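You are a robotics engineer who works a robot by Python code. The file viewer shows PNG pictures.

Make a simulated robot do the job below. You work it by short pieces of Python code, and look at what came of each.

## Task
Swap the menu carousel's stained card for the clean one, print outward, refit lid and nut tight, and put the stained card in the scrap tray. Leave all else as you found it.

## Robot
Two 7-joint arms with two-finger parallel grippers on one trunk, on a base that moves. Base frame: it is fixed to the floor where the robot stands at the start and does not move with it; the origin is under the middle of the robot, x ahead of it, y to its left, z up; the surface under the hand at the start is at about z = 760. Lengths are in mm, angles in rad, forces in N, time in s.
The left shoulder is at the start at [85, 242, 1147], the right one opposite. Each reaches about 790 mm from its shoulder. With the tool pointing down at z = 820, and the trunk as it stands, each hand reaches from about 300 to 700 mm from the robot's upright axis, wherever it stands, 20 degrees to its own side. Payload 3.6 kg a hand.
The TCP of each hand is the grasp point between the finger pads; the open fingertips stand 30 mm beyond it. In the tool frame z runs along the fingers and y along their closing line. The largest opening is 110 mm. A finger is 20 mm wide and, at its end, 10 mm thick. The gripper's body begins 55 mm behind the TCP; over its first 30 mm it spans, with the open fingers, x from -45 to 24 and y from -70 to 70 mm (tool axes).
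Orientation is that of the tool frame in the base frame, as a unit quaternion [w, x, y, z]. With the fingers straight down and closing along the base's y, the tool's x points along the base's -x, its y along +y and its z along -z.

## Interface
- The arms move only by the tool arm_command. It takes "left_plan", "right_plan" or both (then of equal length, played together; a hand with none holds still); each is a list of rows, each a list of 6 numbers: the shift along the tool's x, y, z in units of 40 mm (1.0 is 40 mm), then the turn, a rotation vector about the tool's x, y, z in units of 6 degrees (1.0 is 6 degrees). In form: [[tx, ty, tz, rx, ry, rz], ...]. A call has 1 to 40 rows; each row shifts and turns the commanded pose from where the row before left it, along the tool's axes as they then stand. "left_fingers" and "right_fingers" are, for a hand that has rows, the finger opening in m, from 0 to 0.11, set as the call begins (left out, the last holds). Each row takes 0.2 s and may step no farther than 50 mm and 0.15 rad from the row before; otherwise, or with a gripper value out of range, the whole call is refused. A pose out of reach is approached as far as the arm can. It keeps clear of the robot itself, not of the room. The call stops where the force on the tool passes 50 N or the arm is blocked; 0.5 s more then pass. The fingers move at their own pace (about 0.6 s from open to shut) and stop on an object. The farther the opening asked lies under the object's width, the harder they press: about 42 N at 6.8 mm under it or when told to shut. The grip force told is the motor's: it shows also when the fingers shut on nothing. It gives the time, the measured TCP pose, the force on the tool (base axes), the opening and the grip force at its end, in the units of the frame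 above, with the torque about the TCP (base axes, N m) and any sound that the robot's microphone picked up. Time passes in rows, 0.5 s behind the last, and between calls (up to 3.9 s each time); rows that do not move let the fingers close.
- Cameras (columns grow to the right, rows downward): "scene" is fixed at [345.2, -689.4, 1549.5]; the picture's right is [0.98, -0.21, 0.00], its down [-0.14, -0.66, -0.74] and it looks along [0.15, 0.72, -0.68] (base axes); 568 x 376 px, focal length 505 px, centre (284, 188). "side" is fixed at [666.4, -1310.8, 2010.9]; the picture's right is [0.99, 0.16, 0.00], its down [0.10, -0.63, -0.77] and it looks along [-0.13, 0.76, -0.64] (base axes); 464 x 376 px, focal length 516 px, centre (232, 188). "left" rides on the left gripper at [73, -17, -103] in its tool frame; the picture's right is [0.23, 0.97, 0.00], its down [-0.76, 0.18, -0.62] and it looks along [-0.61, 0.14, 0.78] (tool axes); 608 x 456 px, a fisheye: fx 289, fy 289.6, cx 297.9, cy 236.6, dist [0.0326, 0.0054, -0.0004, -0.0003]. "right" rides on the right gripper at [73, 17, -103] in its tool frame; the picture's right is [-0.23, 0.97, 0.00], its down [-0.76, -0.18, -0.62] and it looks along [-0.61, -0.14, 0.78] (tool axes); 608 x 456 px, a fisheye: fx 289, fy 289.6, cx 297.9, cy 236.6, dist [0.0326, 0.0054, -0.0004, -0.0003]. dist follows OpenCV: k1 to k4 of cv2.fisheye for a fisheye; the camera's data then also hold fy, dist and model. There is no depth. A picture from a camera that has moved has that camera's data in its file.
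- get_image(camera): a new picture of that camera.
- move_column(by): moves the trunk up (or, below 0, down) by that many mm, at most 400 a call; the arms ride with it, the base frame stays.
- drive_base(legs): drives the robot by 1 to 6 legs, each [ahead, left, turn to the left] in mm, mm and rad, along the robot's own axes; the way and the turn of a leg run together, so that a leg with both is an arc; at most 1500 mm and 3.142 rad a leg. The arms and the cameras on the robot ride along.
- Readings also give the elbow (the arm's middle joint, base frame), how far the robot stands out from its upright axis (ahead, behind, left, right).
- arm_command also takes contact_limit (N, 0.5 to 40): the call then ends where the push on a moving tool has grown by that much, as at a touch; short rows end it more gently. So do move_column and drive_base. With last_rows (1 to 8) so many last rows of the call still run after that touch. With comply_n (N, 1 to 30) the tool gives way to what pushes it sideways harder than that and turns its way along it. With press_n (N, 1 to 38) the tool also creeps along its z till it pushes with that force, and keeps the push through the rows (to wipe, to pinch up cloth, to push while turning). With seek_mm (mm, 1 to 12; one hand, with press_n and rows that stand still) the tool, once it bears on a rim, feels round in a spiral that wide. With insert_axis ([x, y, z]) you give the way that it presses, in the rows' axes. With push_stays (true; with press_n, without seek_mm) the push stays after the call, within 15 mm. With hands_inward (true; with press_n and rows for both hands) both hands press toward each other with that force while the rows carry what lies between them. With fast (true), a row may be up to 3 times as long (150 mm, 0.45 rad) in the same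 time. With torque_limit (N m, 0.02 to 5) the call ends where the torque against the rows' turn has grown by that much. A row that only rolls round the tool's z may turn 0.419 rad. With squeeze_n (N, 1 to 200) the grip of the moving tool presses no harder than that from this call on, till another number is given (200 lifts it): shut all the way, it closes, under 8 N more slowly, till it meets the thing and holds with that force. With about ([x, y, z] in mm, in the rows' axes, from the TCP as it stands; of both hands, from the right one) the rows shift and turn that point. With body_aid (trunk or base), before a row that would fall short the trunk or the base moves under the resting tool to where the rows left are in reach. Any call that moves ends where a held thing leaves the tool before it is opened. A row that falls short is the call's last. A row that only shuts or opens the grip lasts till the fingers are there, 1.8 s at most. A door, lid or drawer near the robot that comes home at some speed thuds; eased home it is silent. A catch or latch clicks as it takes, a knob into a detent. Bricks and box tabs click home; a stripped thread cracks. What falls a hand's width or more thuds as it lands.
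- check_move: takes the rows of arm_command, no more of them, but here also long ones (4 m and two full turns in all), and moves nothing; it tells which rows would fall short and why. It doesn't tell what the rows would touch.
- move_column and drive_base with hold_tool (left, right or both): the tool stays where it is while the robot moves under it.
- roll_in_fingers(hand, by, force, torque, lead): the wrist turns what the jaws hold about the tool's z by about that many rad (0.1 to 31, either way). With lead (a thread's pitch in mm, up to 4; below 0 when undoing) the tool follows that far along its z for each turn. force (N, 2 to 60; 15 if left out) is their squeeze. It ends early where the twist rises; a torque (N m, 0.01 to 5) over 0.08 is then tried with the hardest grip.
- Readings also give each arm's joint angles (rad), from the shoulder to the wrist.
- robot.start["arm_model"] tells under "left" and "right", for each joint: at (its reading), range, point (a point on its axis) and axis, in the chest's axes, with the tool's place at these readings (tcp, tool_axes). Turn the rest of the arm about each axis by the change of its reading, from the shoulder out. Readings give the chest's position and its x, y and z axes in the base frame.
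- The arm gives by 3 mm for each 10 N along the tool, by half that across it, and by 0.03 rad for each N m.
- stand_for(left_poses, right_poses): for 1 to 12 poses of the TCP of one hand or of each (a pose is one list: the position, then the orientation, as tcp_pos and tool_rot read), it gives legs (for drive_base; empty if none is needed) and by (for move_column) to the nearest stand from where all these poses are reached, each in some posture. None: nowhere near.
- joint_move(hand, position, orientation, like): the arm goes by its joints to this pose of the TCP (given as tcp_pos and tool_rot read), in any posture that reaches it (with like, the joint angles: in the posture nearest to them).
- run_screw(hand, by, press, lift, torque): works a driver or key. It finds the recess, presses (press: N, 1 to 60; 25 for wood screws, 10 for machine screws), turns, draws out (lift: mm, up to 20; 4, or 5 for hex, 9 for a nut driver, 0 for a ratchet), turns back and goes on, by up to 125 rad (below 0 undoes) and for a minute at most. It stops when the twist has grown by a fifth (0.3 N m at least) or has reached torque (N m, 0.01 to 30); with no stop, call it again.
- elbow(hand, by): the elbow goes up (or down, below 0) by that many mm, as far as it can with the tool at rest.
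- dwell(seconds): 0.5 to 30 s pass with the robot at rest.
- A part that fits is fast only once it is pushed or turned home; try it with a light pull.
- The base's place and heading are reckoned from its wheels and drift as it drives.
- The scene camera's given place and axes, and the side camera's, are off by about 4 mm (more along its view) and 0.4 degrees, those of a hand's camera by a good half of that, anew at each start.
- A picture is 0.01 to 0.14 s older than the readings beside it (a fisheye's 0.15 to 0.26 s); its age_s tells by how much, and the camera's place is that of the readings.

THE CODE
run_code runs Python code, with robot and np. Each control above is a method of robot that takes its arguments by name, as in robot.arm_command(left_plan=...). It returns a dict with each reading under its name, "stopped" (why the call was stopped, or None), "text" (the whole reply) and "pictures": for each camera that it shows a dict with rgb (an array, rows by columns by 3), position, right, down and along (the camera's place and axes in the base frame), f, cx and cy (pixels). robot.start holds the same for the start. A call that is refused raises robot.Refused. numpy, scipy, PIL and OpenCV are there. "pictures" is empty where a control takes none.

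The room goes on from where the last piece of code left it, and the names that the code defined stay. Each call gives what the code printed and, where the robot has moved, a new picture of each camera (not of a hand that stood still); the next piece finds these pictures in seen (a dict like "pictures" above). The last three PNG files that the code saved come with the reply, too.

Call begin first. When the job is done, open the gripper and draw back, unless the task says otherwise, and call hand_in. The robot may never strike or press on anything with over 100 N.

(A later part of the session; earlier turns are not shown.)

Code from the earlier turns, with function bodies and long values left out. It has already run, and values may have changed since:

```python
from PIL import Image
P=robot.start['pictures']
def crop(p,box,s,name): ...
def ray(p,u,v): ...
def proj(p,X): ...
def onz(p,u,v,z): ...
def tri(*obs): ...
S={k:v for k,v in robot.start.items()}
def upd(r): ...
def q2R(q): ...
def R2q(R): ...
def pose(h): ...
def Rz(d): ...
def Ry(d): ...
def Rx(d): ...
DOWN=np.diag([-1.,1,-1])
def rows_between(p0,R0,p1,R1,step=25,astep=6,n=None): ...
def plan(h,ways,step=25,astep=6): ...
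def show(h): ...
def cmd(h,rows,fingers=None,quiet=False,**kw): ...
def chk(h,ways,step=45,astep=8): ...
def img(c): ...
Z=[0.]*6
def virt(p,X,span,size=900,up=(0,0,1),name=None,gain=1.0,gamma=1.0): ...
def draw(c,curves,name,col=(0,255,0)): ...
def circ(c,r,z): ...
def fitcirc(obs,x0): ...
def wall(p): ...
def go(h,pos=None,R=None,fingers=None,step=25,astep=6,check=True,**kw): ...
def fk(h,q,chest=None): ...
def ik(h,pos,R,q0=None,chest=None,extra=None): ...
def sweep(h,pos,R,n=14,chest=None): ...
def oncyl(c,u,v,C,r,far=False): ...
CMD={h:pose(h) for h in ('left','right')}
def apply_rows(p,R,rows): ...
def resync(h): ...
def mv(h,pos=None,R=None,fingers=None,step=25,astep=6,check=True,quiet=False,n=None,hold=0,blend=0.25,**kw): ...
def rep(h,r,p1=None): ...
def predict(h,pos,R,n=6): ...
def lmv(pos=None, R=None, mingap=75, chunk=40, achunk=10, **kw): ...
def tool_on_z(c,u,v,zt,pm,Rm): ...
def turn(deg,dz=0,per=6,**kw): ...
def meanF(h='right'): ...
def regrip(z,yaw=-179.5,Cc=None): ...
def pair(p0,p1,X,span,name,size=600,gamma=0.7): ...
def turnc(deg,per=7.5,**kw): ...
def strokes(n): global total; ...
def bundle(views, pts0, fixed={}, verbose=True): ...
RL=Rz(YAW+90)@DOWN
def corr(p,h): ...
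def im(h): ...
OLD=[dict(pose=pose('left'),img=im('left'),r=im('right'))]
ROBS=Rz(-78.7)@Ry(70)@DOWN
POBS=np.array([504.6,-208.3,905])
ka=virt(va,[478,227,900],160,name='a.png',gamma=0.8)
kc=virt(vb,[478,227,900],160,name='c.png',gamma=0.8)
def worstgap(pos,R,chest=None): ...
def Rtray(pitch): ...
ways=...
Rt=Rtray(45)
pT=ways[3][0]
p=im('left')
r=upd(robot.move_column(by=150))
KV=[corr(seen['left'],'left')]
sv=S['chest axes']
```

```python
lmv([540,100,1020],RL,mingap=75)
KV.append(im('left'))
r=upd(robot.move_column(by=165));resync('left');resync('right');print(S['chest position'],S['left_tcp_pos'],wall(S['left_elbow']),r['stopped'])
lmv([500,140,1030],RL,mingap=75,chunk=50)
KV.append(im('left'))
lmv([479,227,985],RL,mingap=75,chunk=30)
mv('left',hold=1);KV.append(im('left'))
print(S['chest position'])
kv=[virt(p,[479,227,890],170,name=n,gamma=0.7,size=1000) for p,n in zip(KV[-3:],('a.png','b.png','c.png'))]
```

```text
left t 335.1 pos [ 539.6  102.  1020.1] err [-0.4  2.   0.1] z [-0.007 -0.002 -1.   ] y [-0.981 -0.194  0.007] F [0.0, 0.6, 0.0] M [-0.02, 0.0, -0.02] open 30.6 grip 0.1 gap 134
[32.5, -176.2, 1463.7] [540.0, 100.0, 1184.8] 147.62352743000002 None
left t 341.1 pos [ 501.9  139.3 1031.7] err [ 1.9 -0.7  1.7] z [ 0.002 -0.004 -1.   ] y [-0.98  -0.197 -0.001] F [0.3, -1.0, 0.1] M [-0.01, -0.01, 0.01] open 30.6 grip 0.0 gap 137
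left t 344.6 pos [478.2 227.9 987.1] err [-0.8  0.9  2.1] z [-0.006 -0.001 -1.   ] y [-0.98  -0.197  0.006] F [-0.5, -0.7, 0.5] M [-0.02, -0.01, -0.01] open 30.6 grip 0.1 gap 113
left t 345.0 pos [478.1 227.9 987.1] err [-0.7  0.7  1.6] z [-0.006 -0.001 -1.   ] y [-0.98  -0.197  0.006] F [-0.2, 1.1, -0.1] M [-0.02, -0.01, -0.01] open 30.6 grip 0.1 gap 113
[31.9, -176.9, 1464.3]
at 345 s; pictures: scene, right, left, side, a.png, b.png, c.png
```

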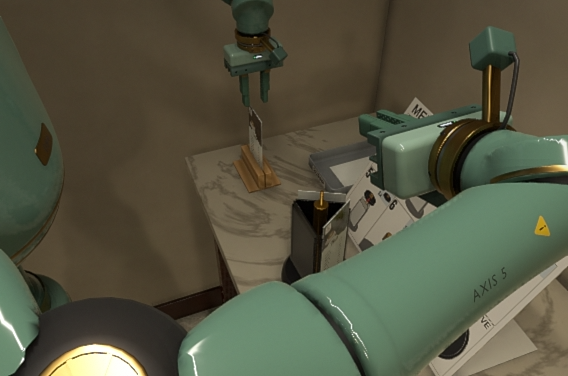

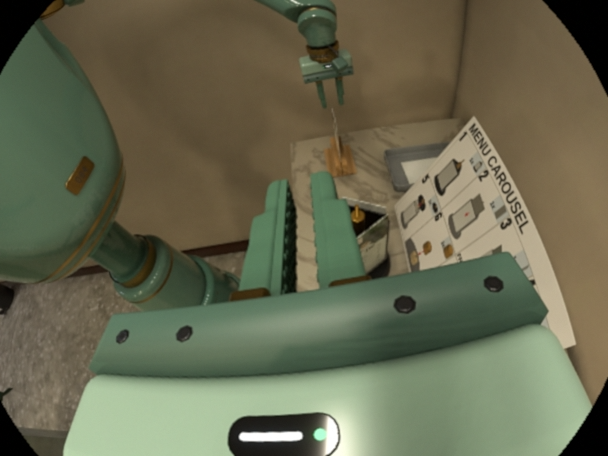

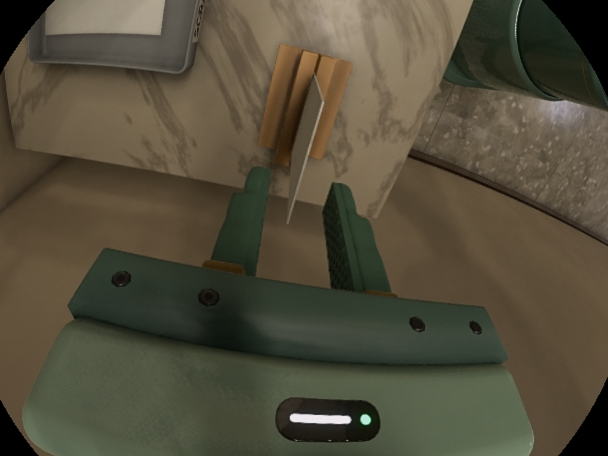

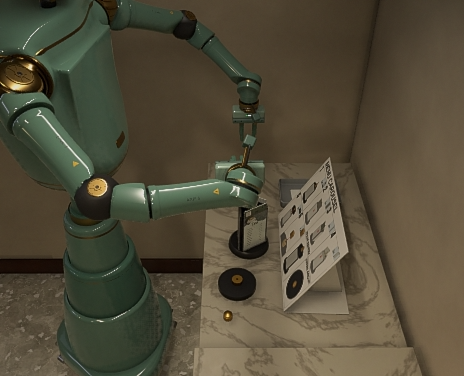

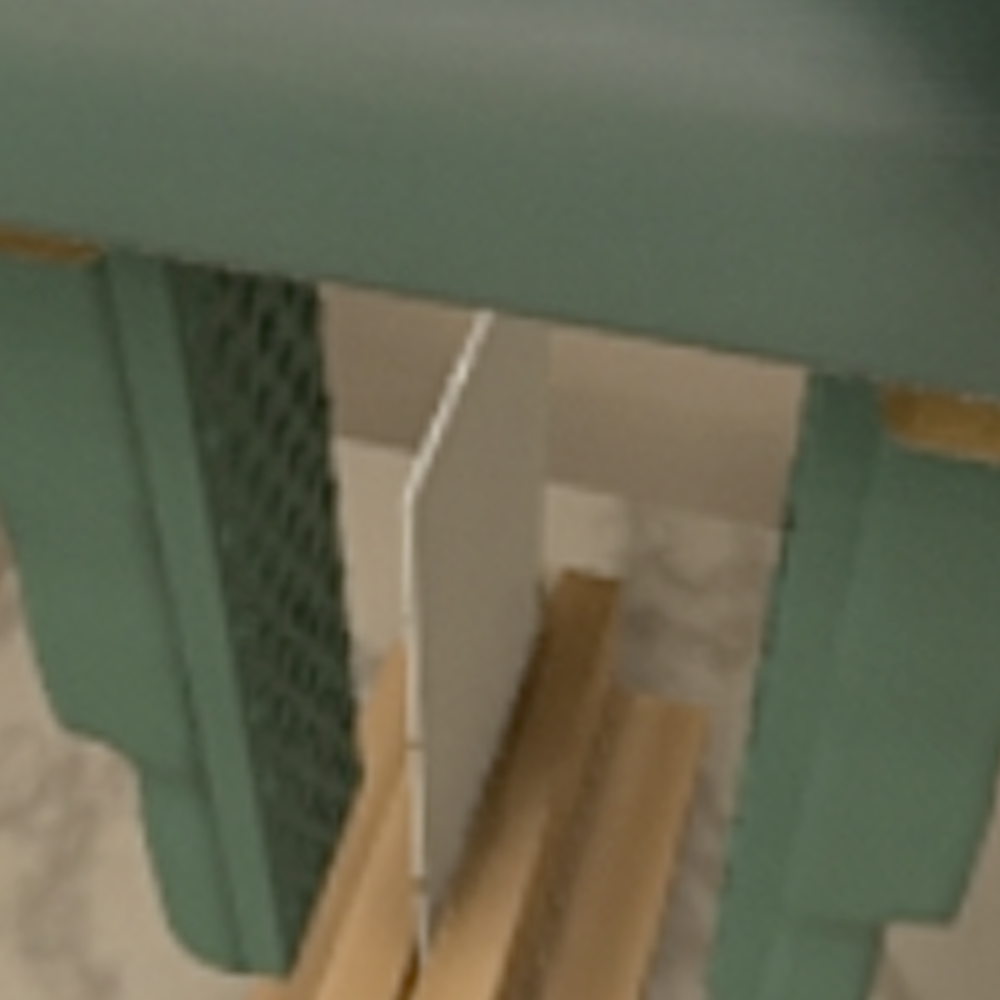

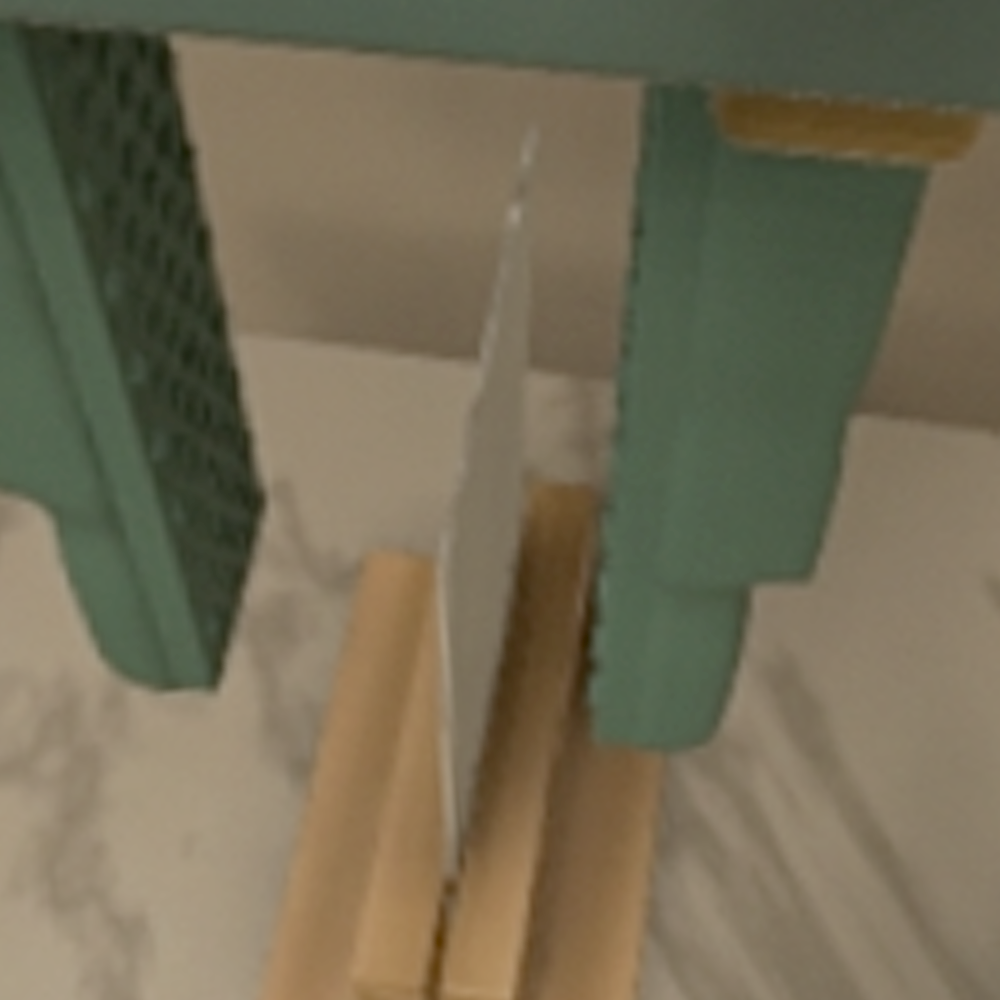

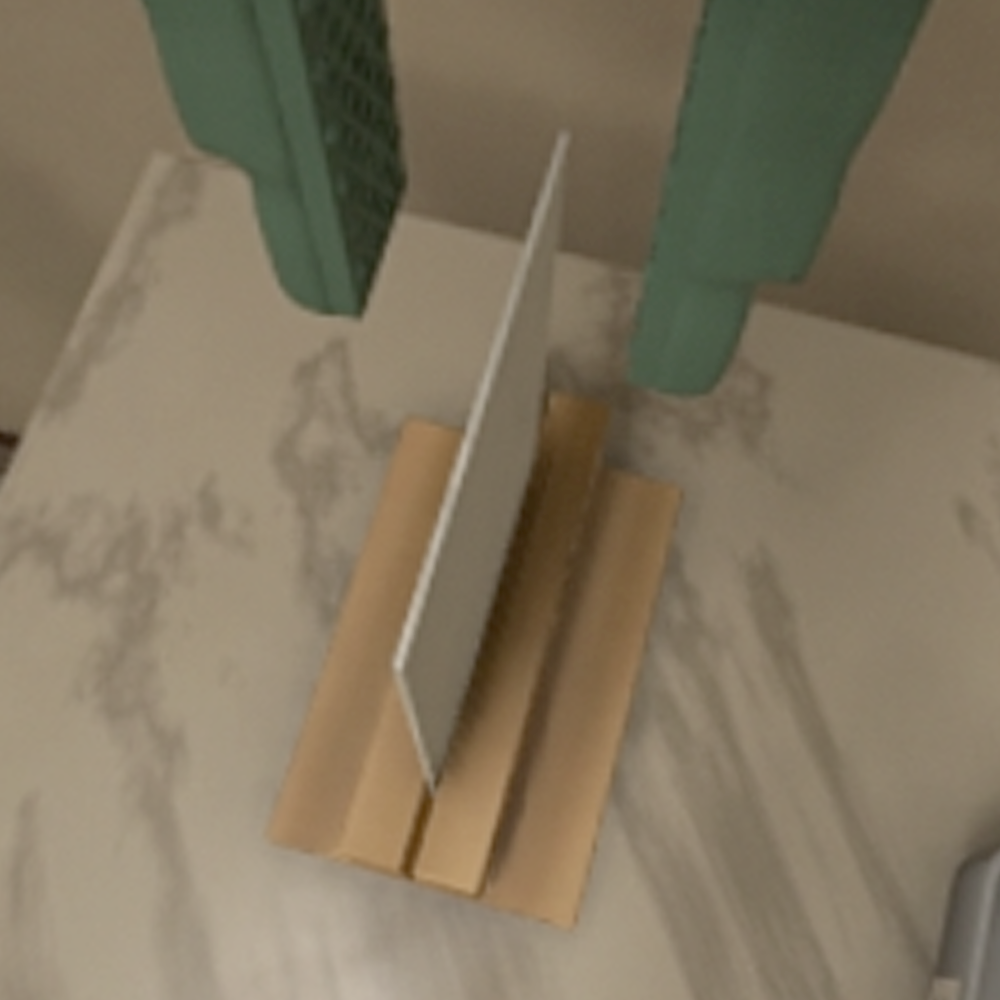

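```python
kR,e1=tri((kv[0],409,492),(kv[1],445,545),(kv[2],399,666),(ka,690,419),(kc,662,441))
kL,e2=tri((kv[1],535,125),(kv[2],565,133),(ka,240,245),(kc,280,228))
kRb,e3=tri((kv[0],425,958),(kv[1],452,882),(kv[2],433,790),(ka,630,828))
kLb,e4=tri((kv[0],540,625),(kv[2],538,440),(ka,278,662))
print(kR,e1,kL,e2,kRb,e3,kLb,e4)
d=kL-kR;print('width',np.linalg.norm(d),'yaw',np.degrees(np.arctan2(-d[0],d[1])),'mid',(kL+kR)/2)
nrm=np.array([np.cos(np.radians(10)),np.sin(np.radians(10)),0])
print('lean deg',np.degrees(np.arctan2((kR-kRb)@nrm,(kR-kRb)[2])),np.degrees(np.arctan2((kL-kLb)@nrm,(kL-kLb)[2])))
pm,Rm=pose('left')
for n,uv in [('kR',(399,666)),('kL',(565,133))]:
    for z in (928,931): print(n,z,onz(kv[2],*uv,z))
```

```text
[484.971 185.4   935.795] [0.3, 3.3, 1.3, 1.5, 3.1] [470.127 266.743 934.339] [2.5, 1.7, 0.6, 3.6] [482.256 186.3   804.181] [1.3, 4.2, 0.2, 3.3] [467.922 270.034 802.378] [0.7, 3.7, 3.1]
width 82.69954780620476 yaw 10.341640210069935 mid [477.549 226.072 935.067]
lean deg 1.0956923260288034 0.6947726562289206
kR 928 [483.168 187.935 928.   ]
kR 931 [483.675 187.45  931.   ]
kL 928 [467.772 273.131 928.   ]
kL 931 [468.562 271.078 931.   ]
at 345 s; pictures: none, as the robot has not moved
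```

```python
RK=Rz(10.5+90)@DOWN
mv('left',[477.5,226.3,972],RK,step=5,fingers=20)
mv('left',[477.5,226.3,950],RK,step=3,contact_limit=2.5,hold=1)
p=im('left');pm,Rm=pose('left')
def toolcam(p,pm,Rm):
    q=dict(p);q['position']=Rm.T@(p['position']-pm)
    for k in ('right','down','along'): q[k]=Rm.T@p[k]
    return q
TCAM=toolcam(OLD[0]['img'],*OLD[0]['pose'])
def tview(p,X=(10,0,40),span=110,size=800,gamma=0.7):
    q=dict(TCAM);q['rgb']=p['rgb'];return virt(q,X,span,size=size,up=(0,0,-1),gamma=gamma)
a=tview(OLD[0]['img']);b=tview(p)
Image.fromarray(np.hstack([a['rgb'],b['rgb']])).save('a.png')
```

```text
left t 345.9 pos [476.3 227.  971.6] err [-1.2  0.7 -0.4] z [ 0.003  0.    -1.   ] y [-0.984 -0.18  -0.003] F [-0.3, -0.2, -0.6] M [0.02, -0.02, -0.01] open 20.6 grip 0.2 gap 118
left t 348.0 pos [476.7 226.3 951.3] err [-0.8  0.   1.3] z [ 0.002 -0.001 -1.   ] y [-0.984 -0.18  -0.001] F [0.6, -0.3, 0.2] M [0.0, -0.01, 0.01] open 20.6 grip 0.1 gap 127
at 348 s; pictures: scene, left, side, a.png
```

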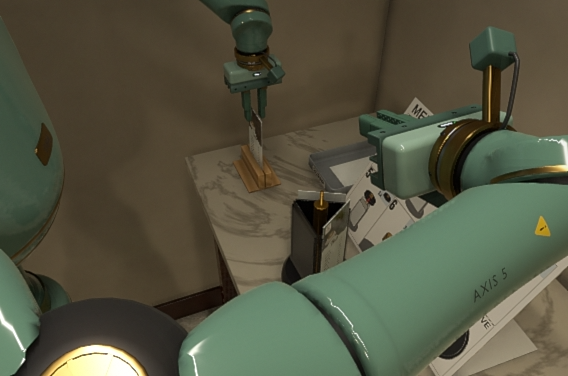

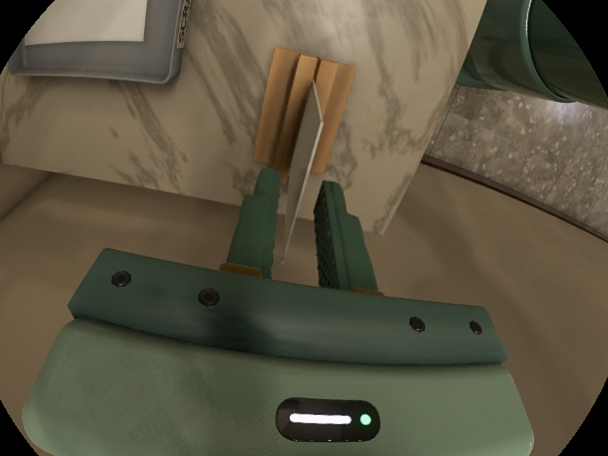

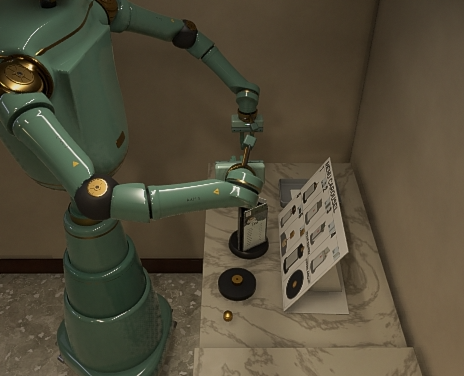

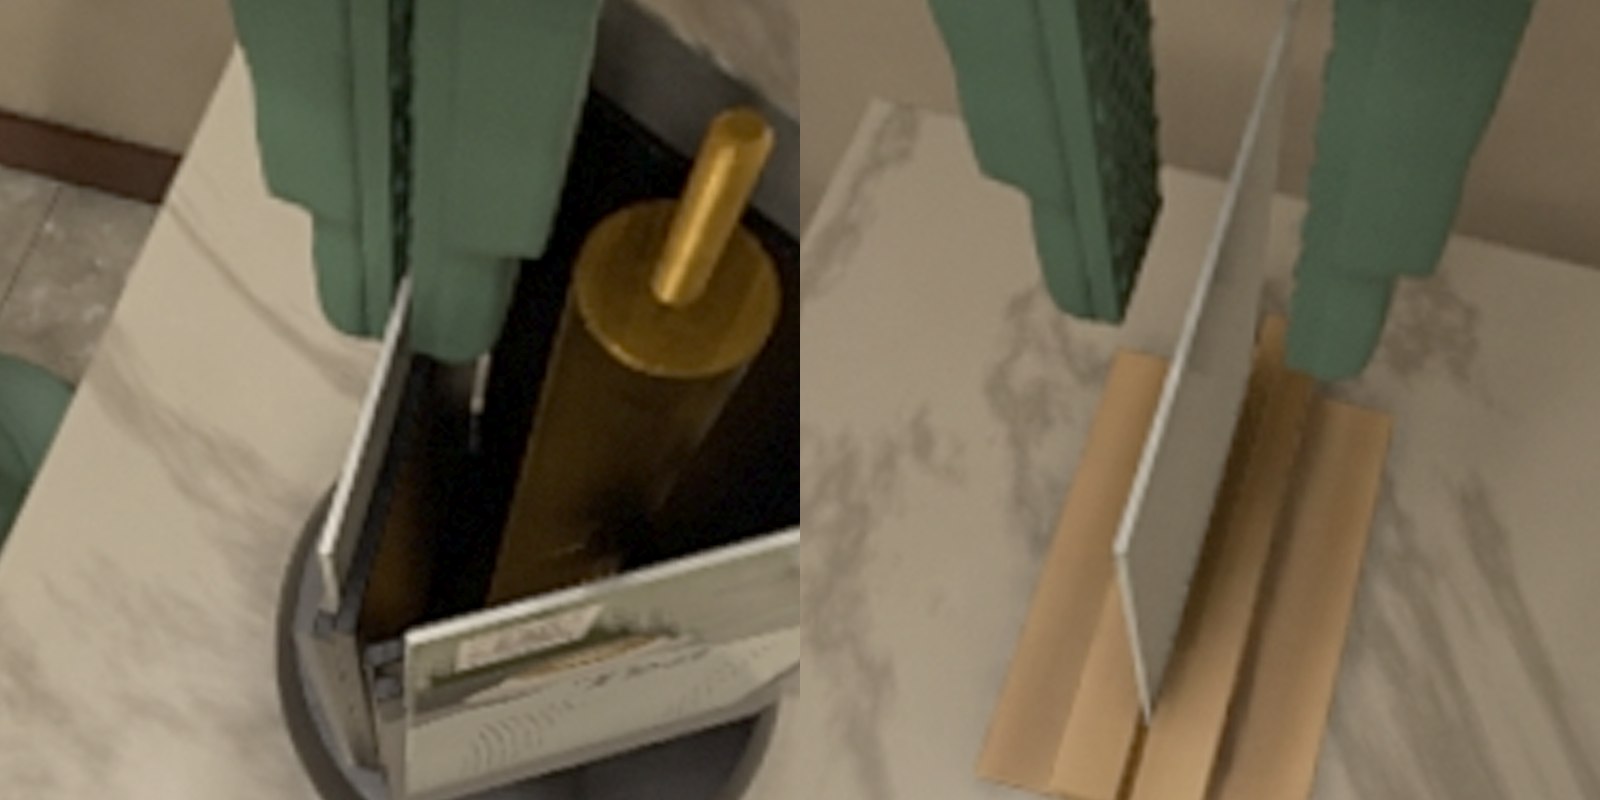

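```python
cmd('left',[Z]*2,fingers=6,quiet=True)
r=cmd('left',[Z]*4,fingers=0,quiet=True);rep('left',r)
NEW0=dict(pose=pose('left'),img=im('left'))
p0,R0=CMD['left']
r=mv('left',p0+[0,0,25],R0,step=2.5,contact_limit=3,hold=1)
if not r['stopped']: r=mv('left',p0+[0,0,55],R0,step=4,contact_limit=3,hold=1)
NEW1=dict(pose=pose('left'),img=im('left'))
a=tview(OLD[-1]['img']);b=tview(NEW1['img'])
Image.fromarray(np.hstack([a['rgb'],b['rgb']])).save('a.png')
virt(img('scene'),[478,227,880],300,name='b.png',gamma=0.7,size=700)
```

```text
left t 350.0 pos [475.5 227.1 950.5]  z [-0.006 -0.001 -1.   ] y [-0.984 -0.18   0.006] F [-0.1, 0.5, 0.4] M [0.01, 0.07, 0.02] open 0.0 grip 41.7 gap 134
left t 352.5 pos [476.7 227.  975.8] err [-0.6  0.7  0.5] z [-0.003 -0.    -1.   ] y [-0.983 -0.182  0.003] F [-0.1, -0.2, -0.2] M [-0.03, -0.01, 0.01] open 0.0 grip 41.4 gap 115
left t 354.5 pos [ 476.4  226.5 1004.6] err [-0.9  0.2 -0.7] z [-0.003 -0.    -1.   ] y [-0.983 -0.182  0.003] F [0.3, -0.2, 0.1] M [0.02, 0.03, 0.0] open 0.0 grip 41.1 gap 98
at 355 s; pictures: scene, left, side, a.png, b.png
```

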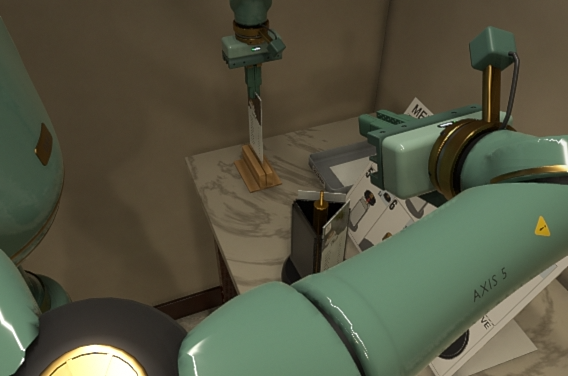

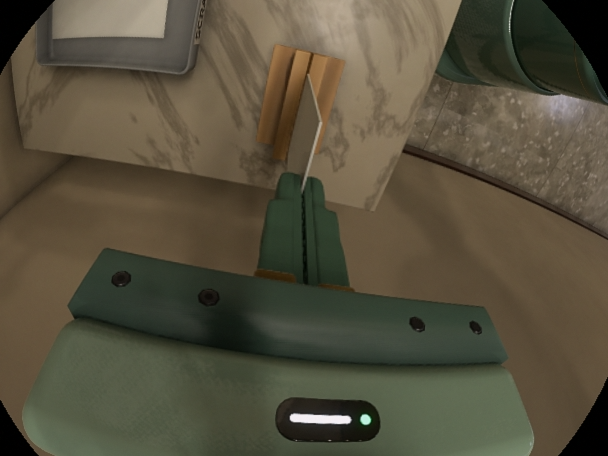

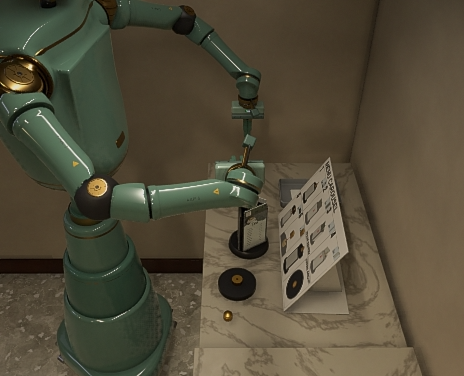

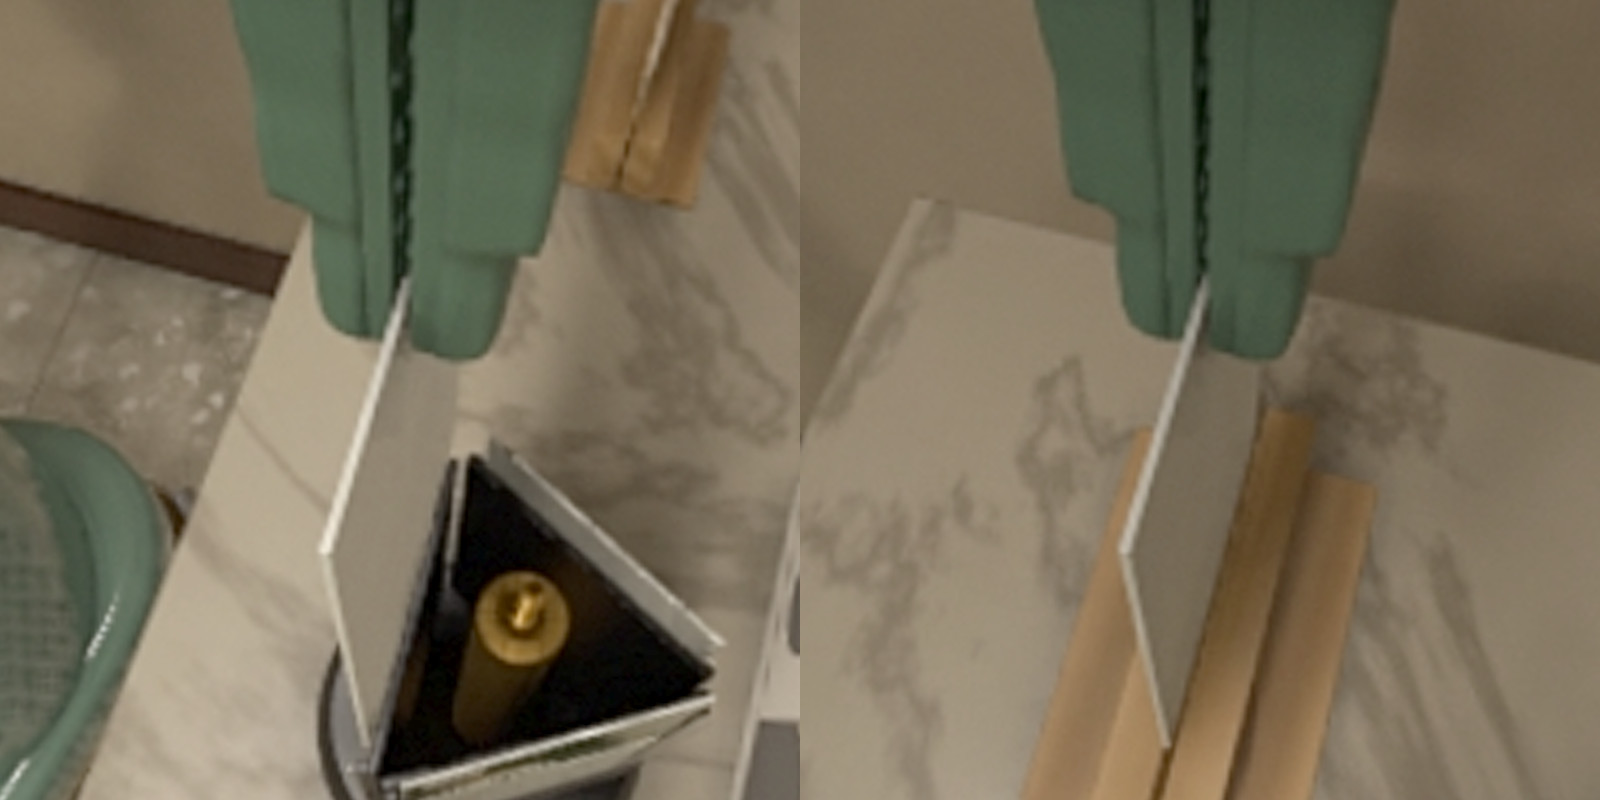

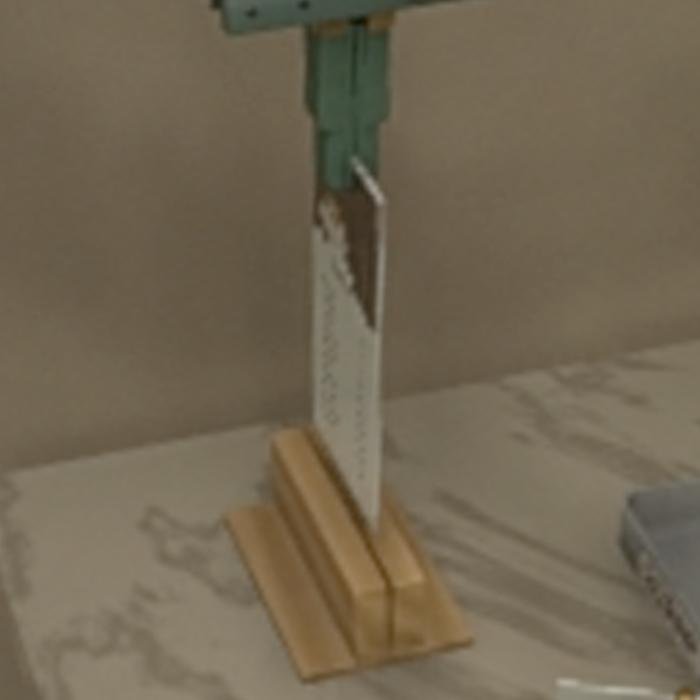

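```python
lmv([482,190,1015],RL,mingap=75,chunk=20,step=10)
lmv([490,100,1070],RL,mingap=75,step=12)
lmv([490,50,1190],RL,mingap=75,step=15)
lmv([485,-40,1190],RL,mingap=75,step=15)
r=upd(robot.move_column(by=-313,hold_tool='left'));resync('left');resync('right')
print(r['text'],wall(S['left_elbow']))
```

```text
left t 356.2 pos [ 480.6  188.7 1014.9] err [-1.4 -1.3 -0.1] z [-0.004  0.001 -1.   ] y [-0.98  -0.198  0.004] F [0.1, 0.3, -0.8] M [-0.01, 0.0, 0.0] open 0.0 grip 41.6 gap 109
left t 359.4 pos [ 488.2  101.1 1070. ] err [-1.8  1.1  0. ] z [-0.003 -0.    -1.   ] y [-0.981 -0.196  0.003] F [-0.3, 0.1, -0.1] M [0.01, 0.0, -0.01] open 0.0 grip 41.7 gap 131
left t 363.4 pos [ 488.6   49.5 1190.7] err [-1.4 -0.5  0.7] z [ 0.006  0.001 -1.   ] y [-0.981 -0.194 -0.006] F [-0.4, 0.8, 0.6] M [0.0, 0.02, -0.04] open 0.0 grip 41.6 gap 138
left t 365.9 pos [ 484.4  -39.4 1188.1] err [-0.6  0.6 -1.9] z [ 0.003  0.    -1.   ] y [-0.98  -0.198 -0.003] F [0.0, 0.5, -1.0] M [0.0, -0.03, 0.01] open 0.0 grip 42.1 gap 202
time_s: 371.2
left_tcp_pos: [485.3, -40.6, 1189.9]
left_tool_rot: [0.0, 0.773, -0.634, -0.002]
left_ft_force: [-0.4, -1.0, 0.3]
left_moment: [0.01, -0.02, -0.01]
left_opening: 0.0
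left_grip_force: 41.4
left_joint angles: [2.309, 0.555, -1.581, 1.656, -1.885, 2.271, -1.031]
left_elbow: [352.0, 204.9, 1301.8]
right_tcp_pos: [523.2, -318.9, 947.7]
right_tool_rot: [-0.444, 0.519, 0.632, 0.365]
right_ft_force: [0.2, 0.3, -0.2]
right_moment: [-0.02, 0.0, 0.0]
right_opening: 10.0
right_grip_force: 0.1
right_joint angles: [1.037, 0.791, -0.93, 1.527, -1.3, 1.485, -1.817]
right_elbow: [298.7, -625.3, 1008.0]
trunk travel left (down, up): [-265.0, 498.0]
robot x, y, heading: [30.2, -175.9, -0.004]
stands out: [581.0, 298.0, 444.0, 524.0]
chest position: [92.4, -177.3, 1153.9]
chest axes: [[0.9839, -0.0042, -0.1787], [0.0043, 1.0, 0.0001], [0.1787, -0.0008, 0.9839]]
stops so far: 1 200.63102959999998
at 371 s; pictures: scene, right, left, side
```

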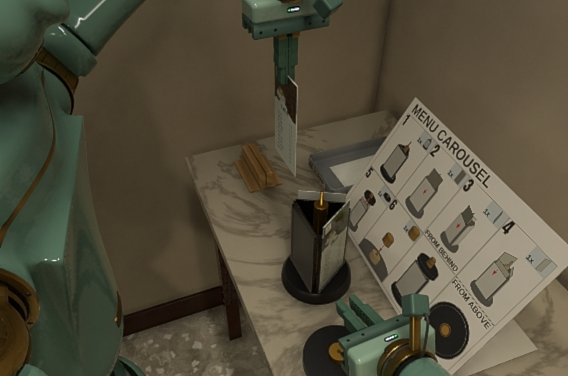

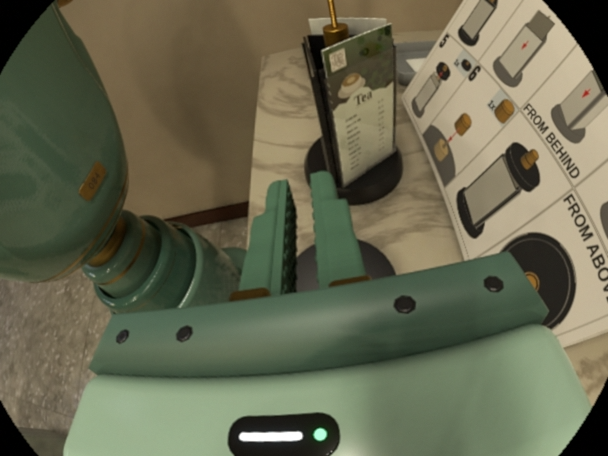

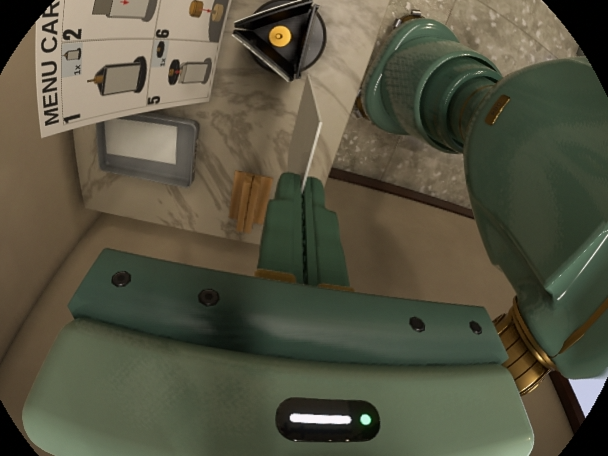

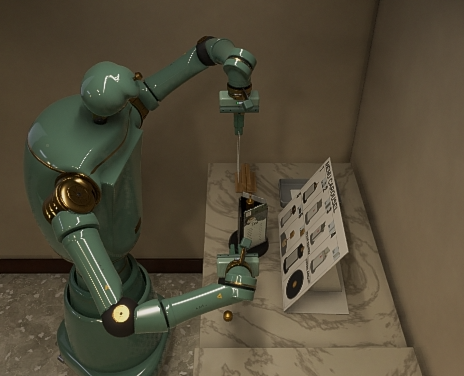

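```python
lmv([501,-108.6,1170],RL,step=15)
mv('right',POBS+[6,-30,5],ROBS,step=20)
mv('right',POBS,ROBS,step=6,contact_limit=3,hold=1)
mv('left',[501,-108.6,1135],RL,step=6,contact_limit=2.5)
mv('left',[501,-108.6,1123],RL,step=2,contact_limit=2.5,hold=2)
def look(ref=-3,name='a.png'):
    pr=im('right');pl=im('left')
    a=virt(OLD[ref]['r'],[507,-130,935],80,gamma=0.6,size=1000)['rgb'][100:900,350:650]
    b=virt(pr,[507,-130,935],80,gamma=0.6,size=1000)['rgb'][100:900,350:650]
    c=tview(OLD[ref]['img'],(5,0,178),130,800,0.6)['rgb'][:,250:550];d=tview(pl,(5,0,178),130,800,0.6)['rgb'][:,250:550]
    Image.fromarray(np.hstack([a,b,c,d])).save(name);print('ref pose',OLD[ref]['pose'][0]);return pr,pl
pr,pl=look()
```

```text
left t 373.5 pos [ 499.7 -109.  1169.9] err [-1.3 -0.4 -0.1] z [ 0.003  0.    -1.   ] y [-0.981 -0.193 -0.003] F [0.2, 0.4, -0.2] M [0.02, -0.01, 0.02] open 0.0 grip 41.3 gap 263
right t 374.9 pos [ 512.9 -236.4  908.5] err [ 2.3  1.9 -1.5] z [-0.186  0.919 -0.348] y [ 0.981  0.196 -0.006] F [-0.3, -0.6, -0.5] M [0.0, 0.0, -0.04] open 10.0 grip 0.0 
right t 376.6 pos [ 504.8 -207.6  903.9] err [ 0.2  0.7 -1.1] z [-0.185  0.921 -0.344] y [ 0.981  0.195 -0.004] F [-0.2, 0.6, 0.1] M [0.0, 0.05, 0.01] open 10.0 grip 0.1 
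left t 378.4 pos [ 501.3 -107.3 1133.8] err [ 0.3  1.3 -1.2] z [ 0.003  0.    -1.   ] y [-0.981 -0.196 -0.003] F [1.1, 0.3, 0.1] M [0.0, -0.02, 0.0] open 0.0 grip 41.4 gap 257
left t 380.1 pos [ 501.5 -108.6 1122.9] err [ 0.5  0.  -0.1] z [ 0.003  0.    -1.   ] y [-0.981 -0.193 -0.003] F [-0.1, 0.4, -0.9] M [0.01, 0.0, 0.0] open 0.0 grip 42.3 gap 254
ref pose [ 502.4 -108.1 1122.7]
at 380 s; pictures: scene, right, left, side, a.png
```

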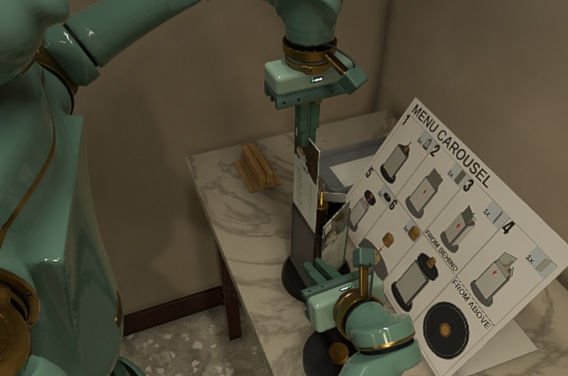

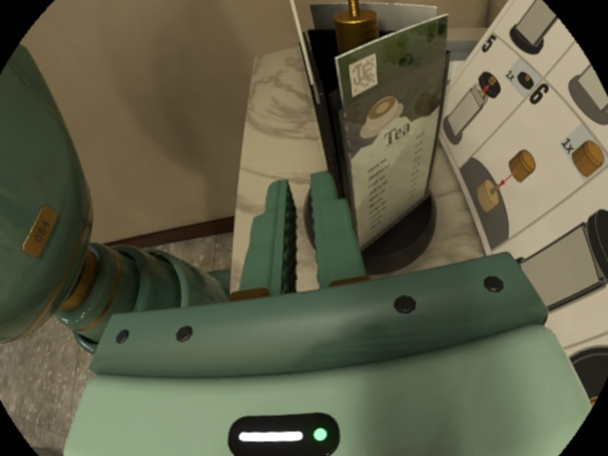

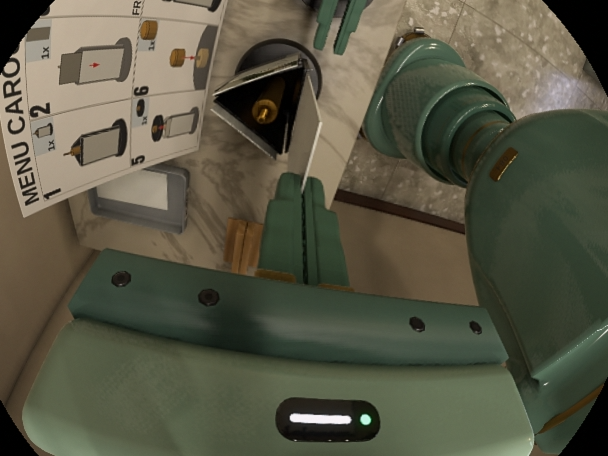

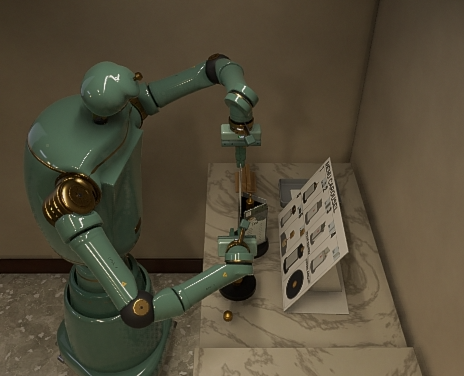

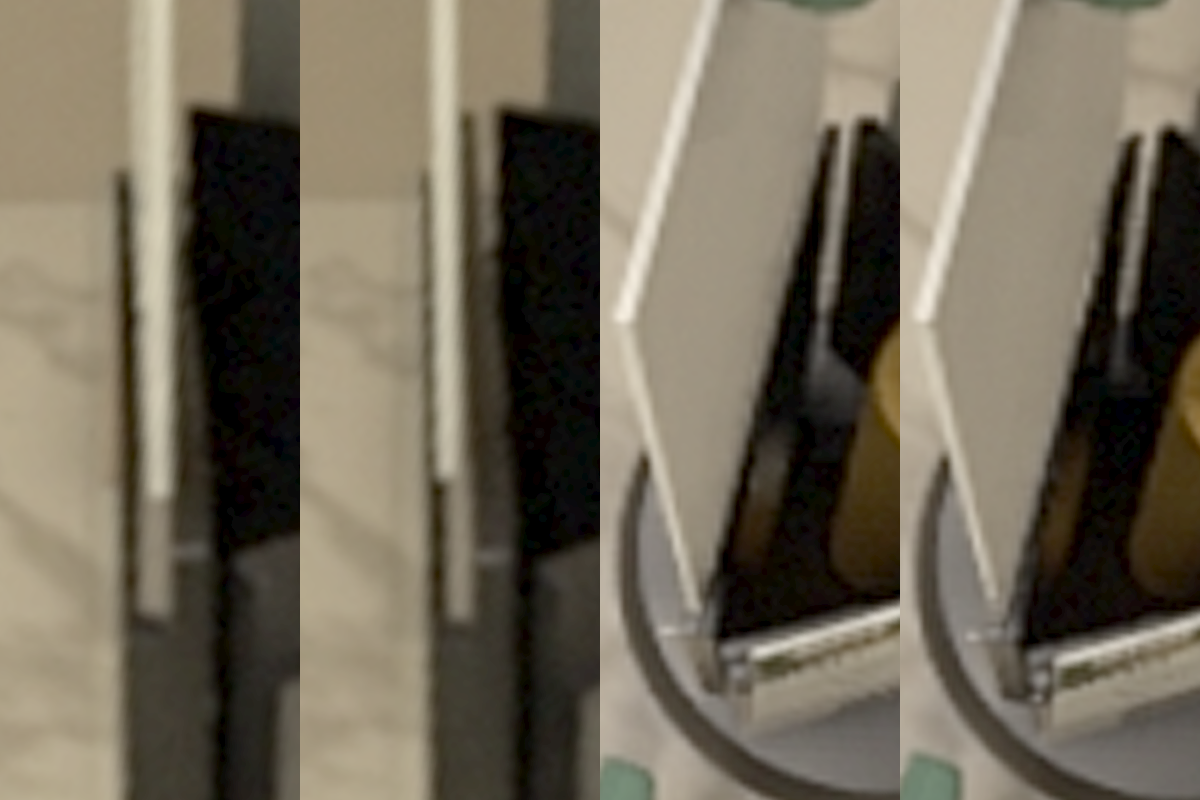

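```python
nv=np.array([0.981,0.196,0]);uv_=np.array([0.196,-0.981,0])
p0,R0=CMD['left']
r=mv('left',p0+0.3*nv+0.8*uv_+[0,0,-7],R0,step=1.2,contact_limit=2,hold=2,blend=0)
pr,pl=look(-4)
```

```text
left t 381.9 pos [ 500.8 -110.  1114.8] err [-0.8 -0.7 -1.2] z [ 0.003  0.    -1.   ] y [-0.981 -0.196 -0.003] F [0.7, -0.8, 0.0] M [-0.01, 0.01, 0.02] open 0.0 grip 41.2 gap 252
ref pose [ 501.8 -108.5 1113.2]
at 382 s; pictures: scene, left, side, a.png
```

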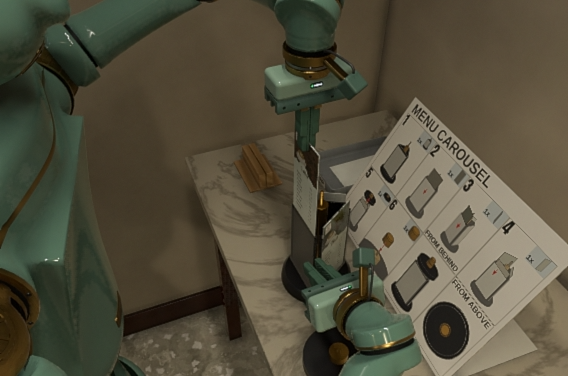

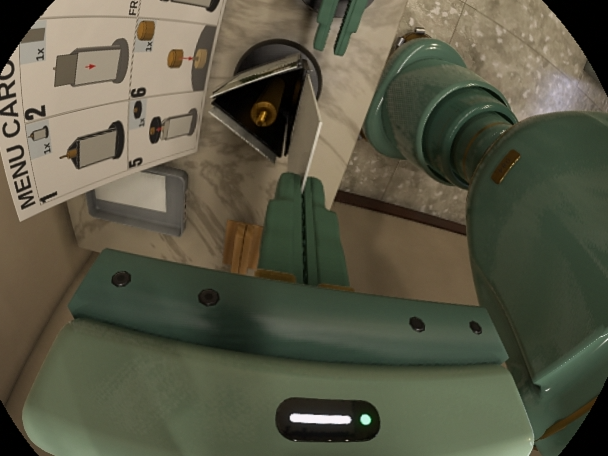

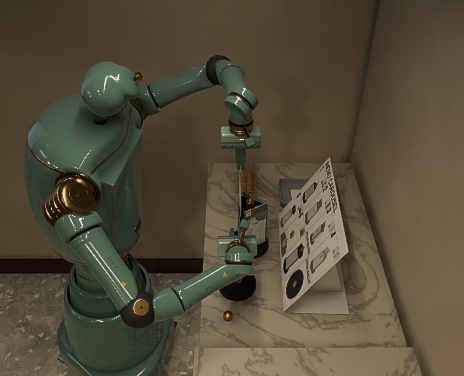

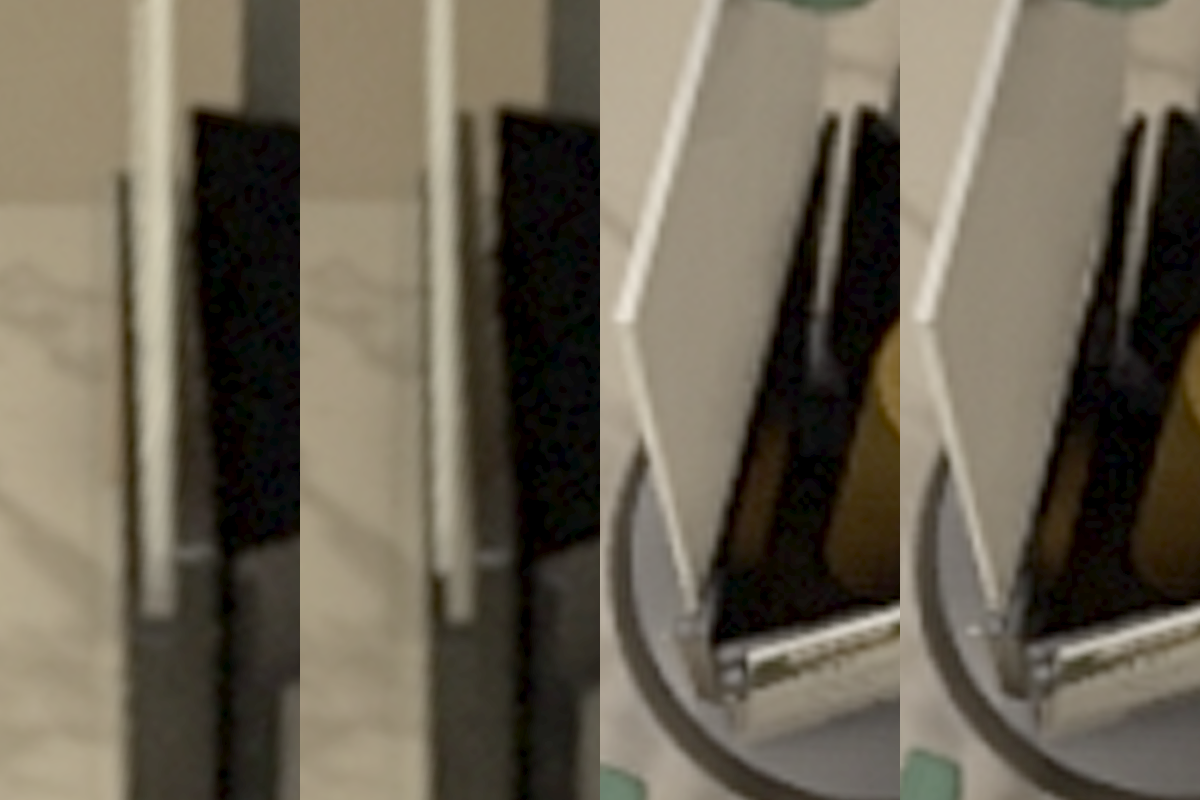

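```python
p0,R0=CMD['left']
r=mv('left',p0+1.0*nv-0.3*uv_,R0,hold=2,blend=0)
pr,pl=look(-4,'b.png')
p0,R0=CMD['left']
r=mv('left',p0+[0,0,-12],R0,step=1.0,contact_limit=2,hold=2,blend=0)
pr,pl=look(-4)
```

```text
left t 382.6 pos [ 501.1 -109.6 1114.3] err [-1.4 -0.8 -1.7] z [ 0.003  0.    -1.   ] y [-0.981 -0.196 -0.003] F [0.1, 0.1, 0.2] M [-0.01, -0.01, 0.03] open 0.0 grip 41.7 gap 255
ref pose [ 501.8 -108.5 1113.2]
left t 385.6 pos [ 503.1 -108.9 1103.2] err [ 0.6 -0.1 -0.8] z [ 0.003  0.    -1.   ] y [-0.981 -0.196 -0.003] F [0.4, 0.2, -0.1] M [-0.02, 0.04, 0.02] open 0.0 grip 41.4 gap 254
ref pose [ 501.8 -108.5 1113.2]
at 386 s; pictures: scene, left, side, b.png, a.png
```

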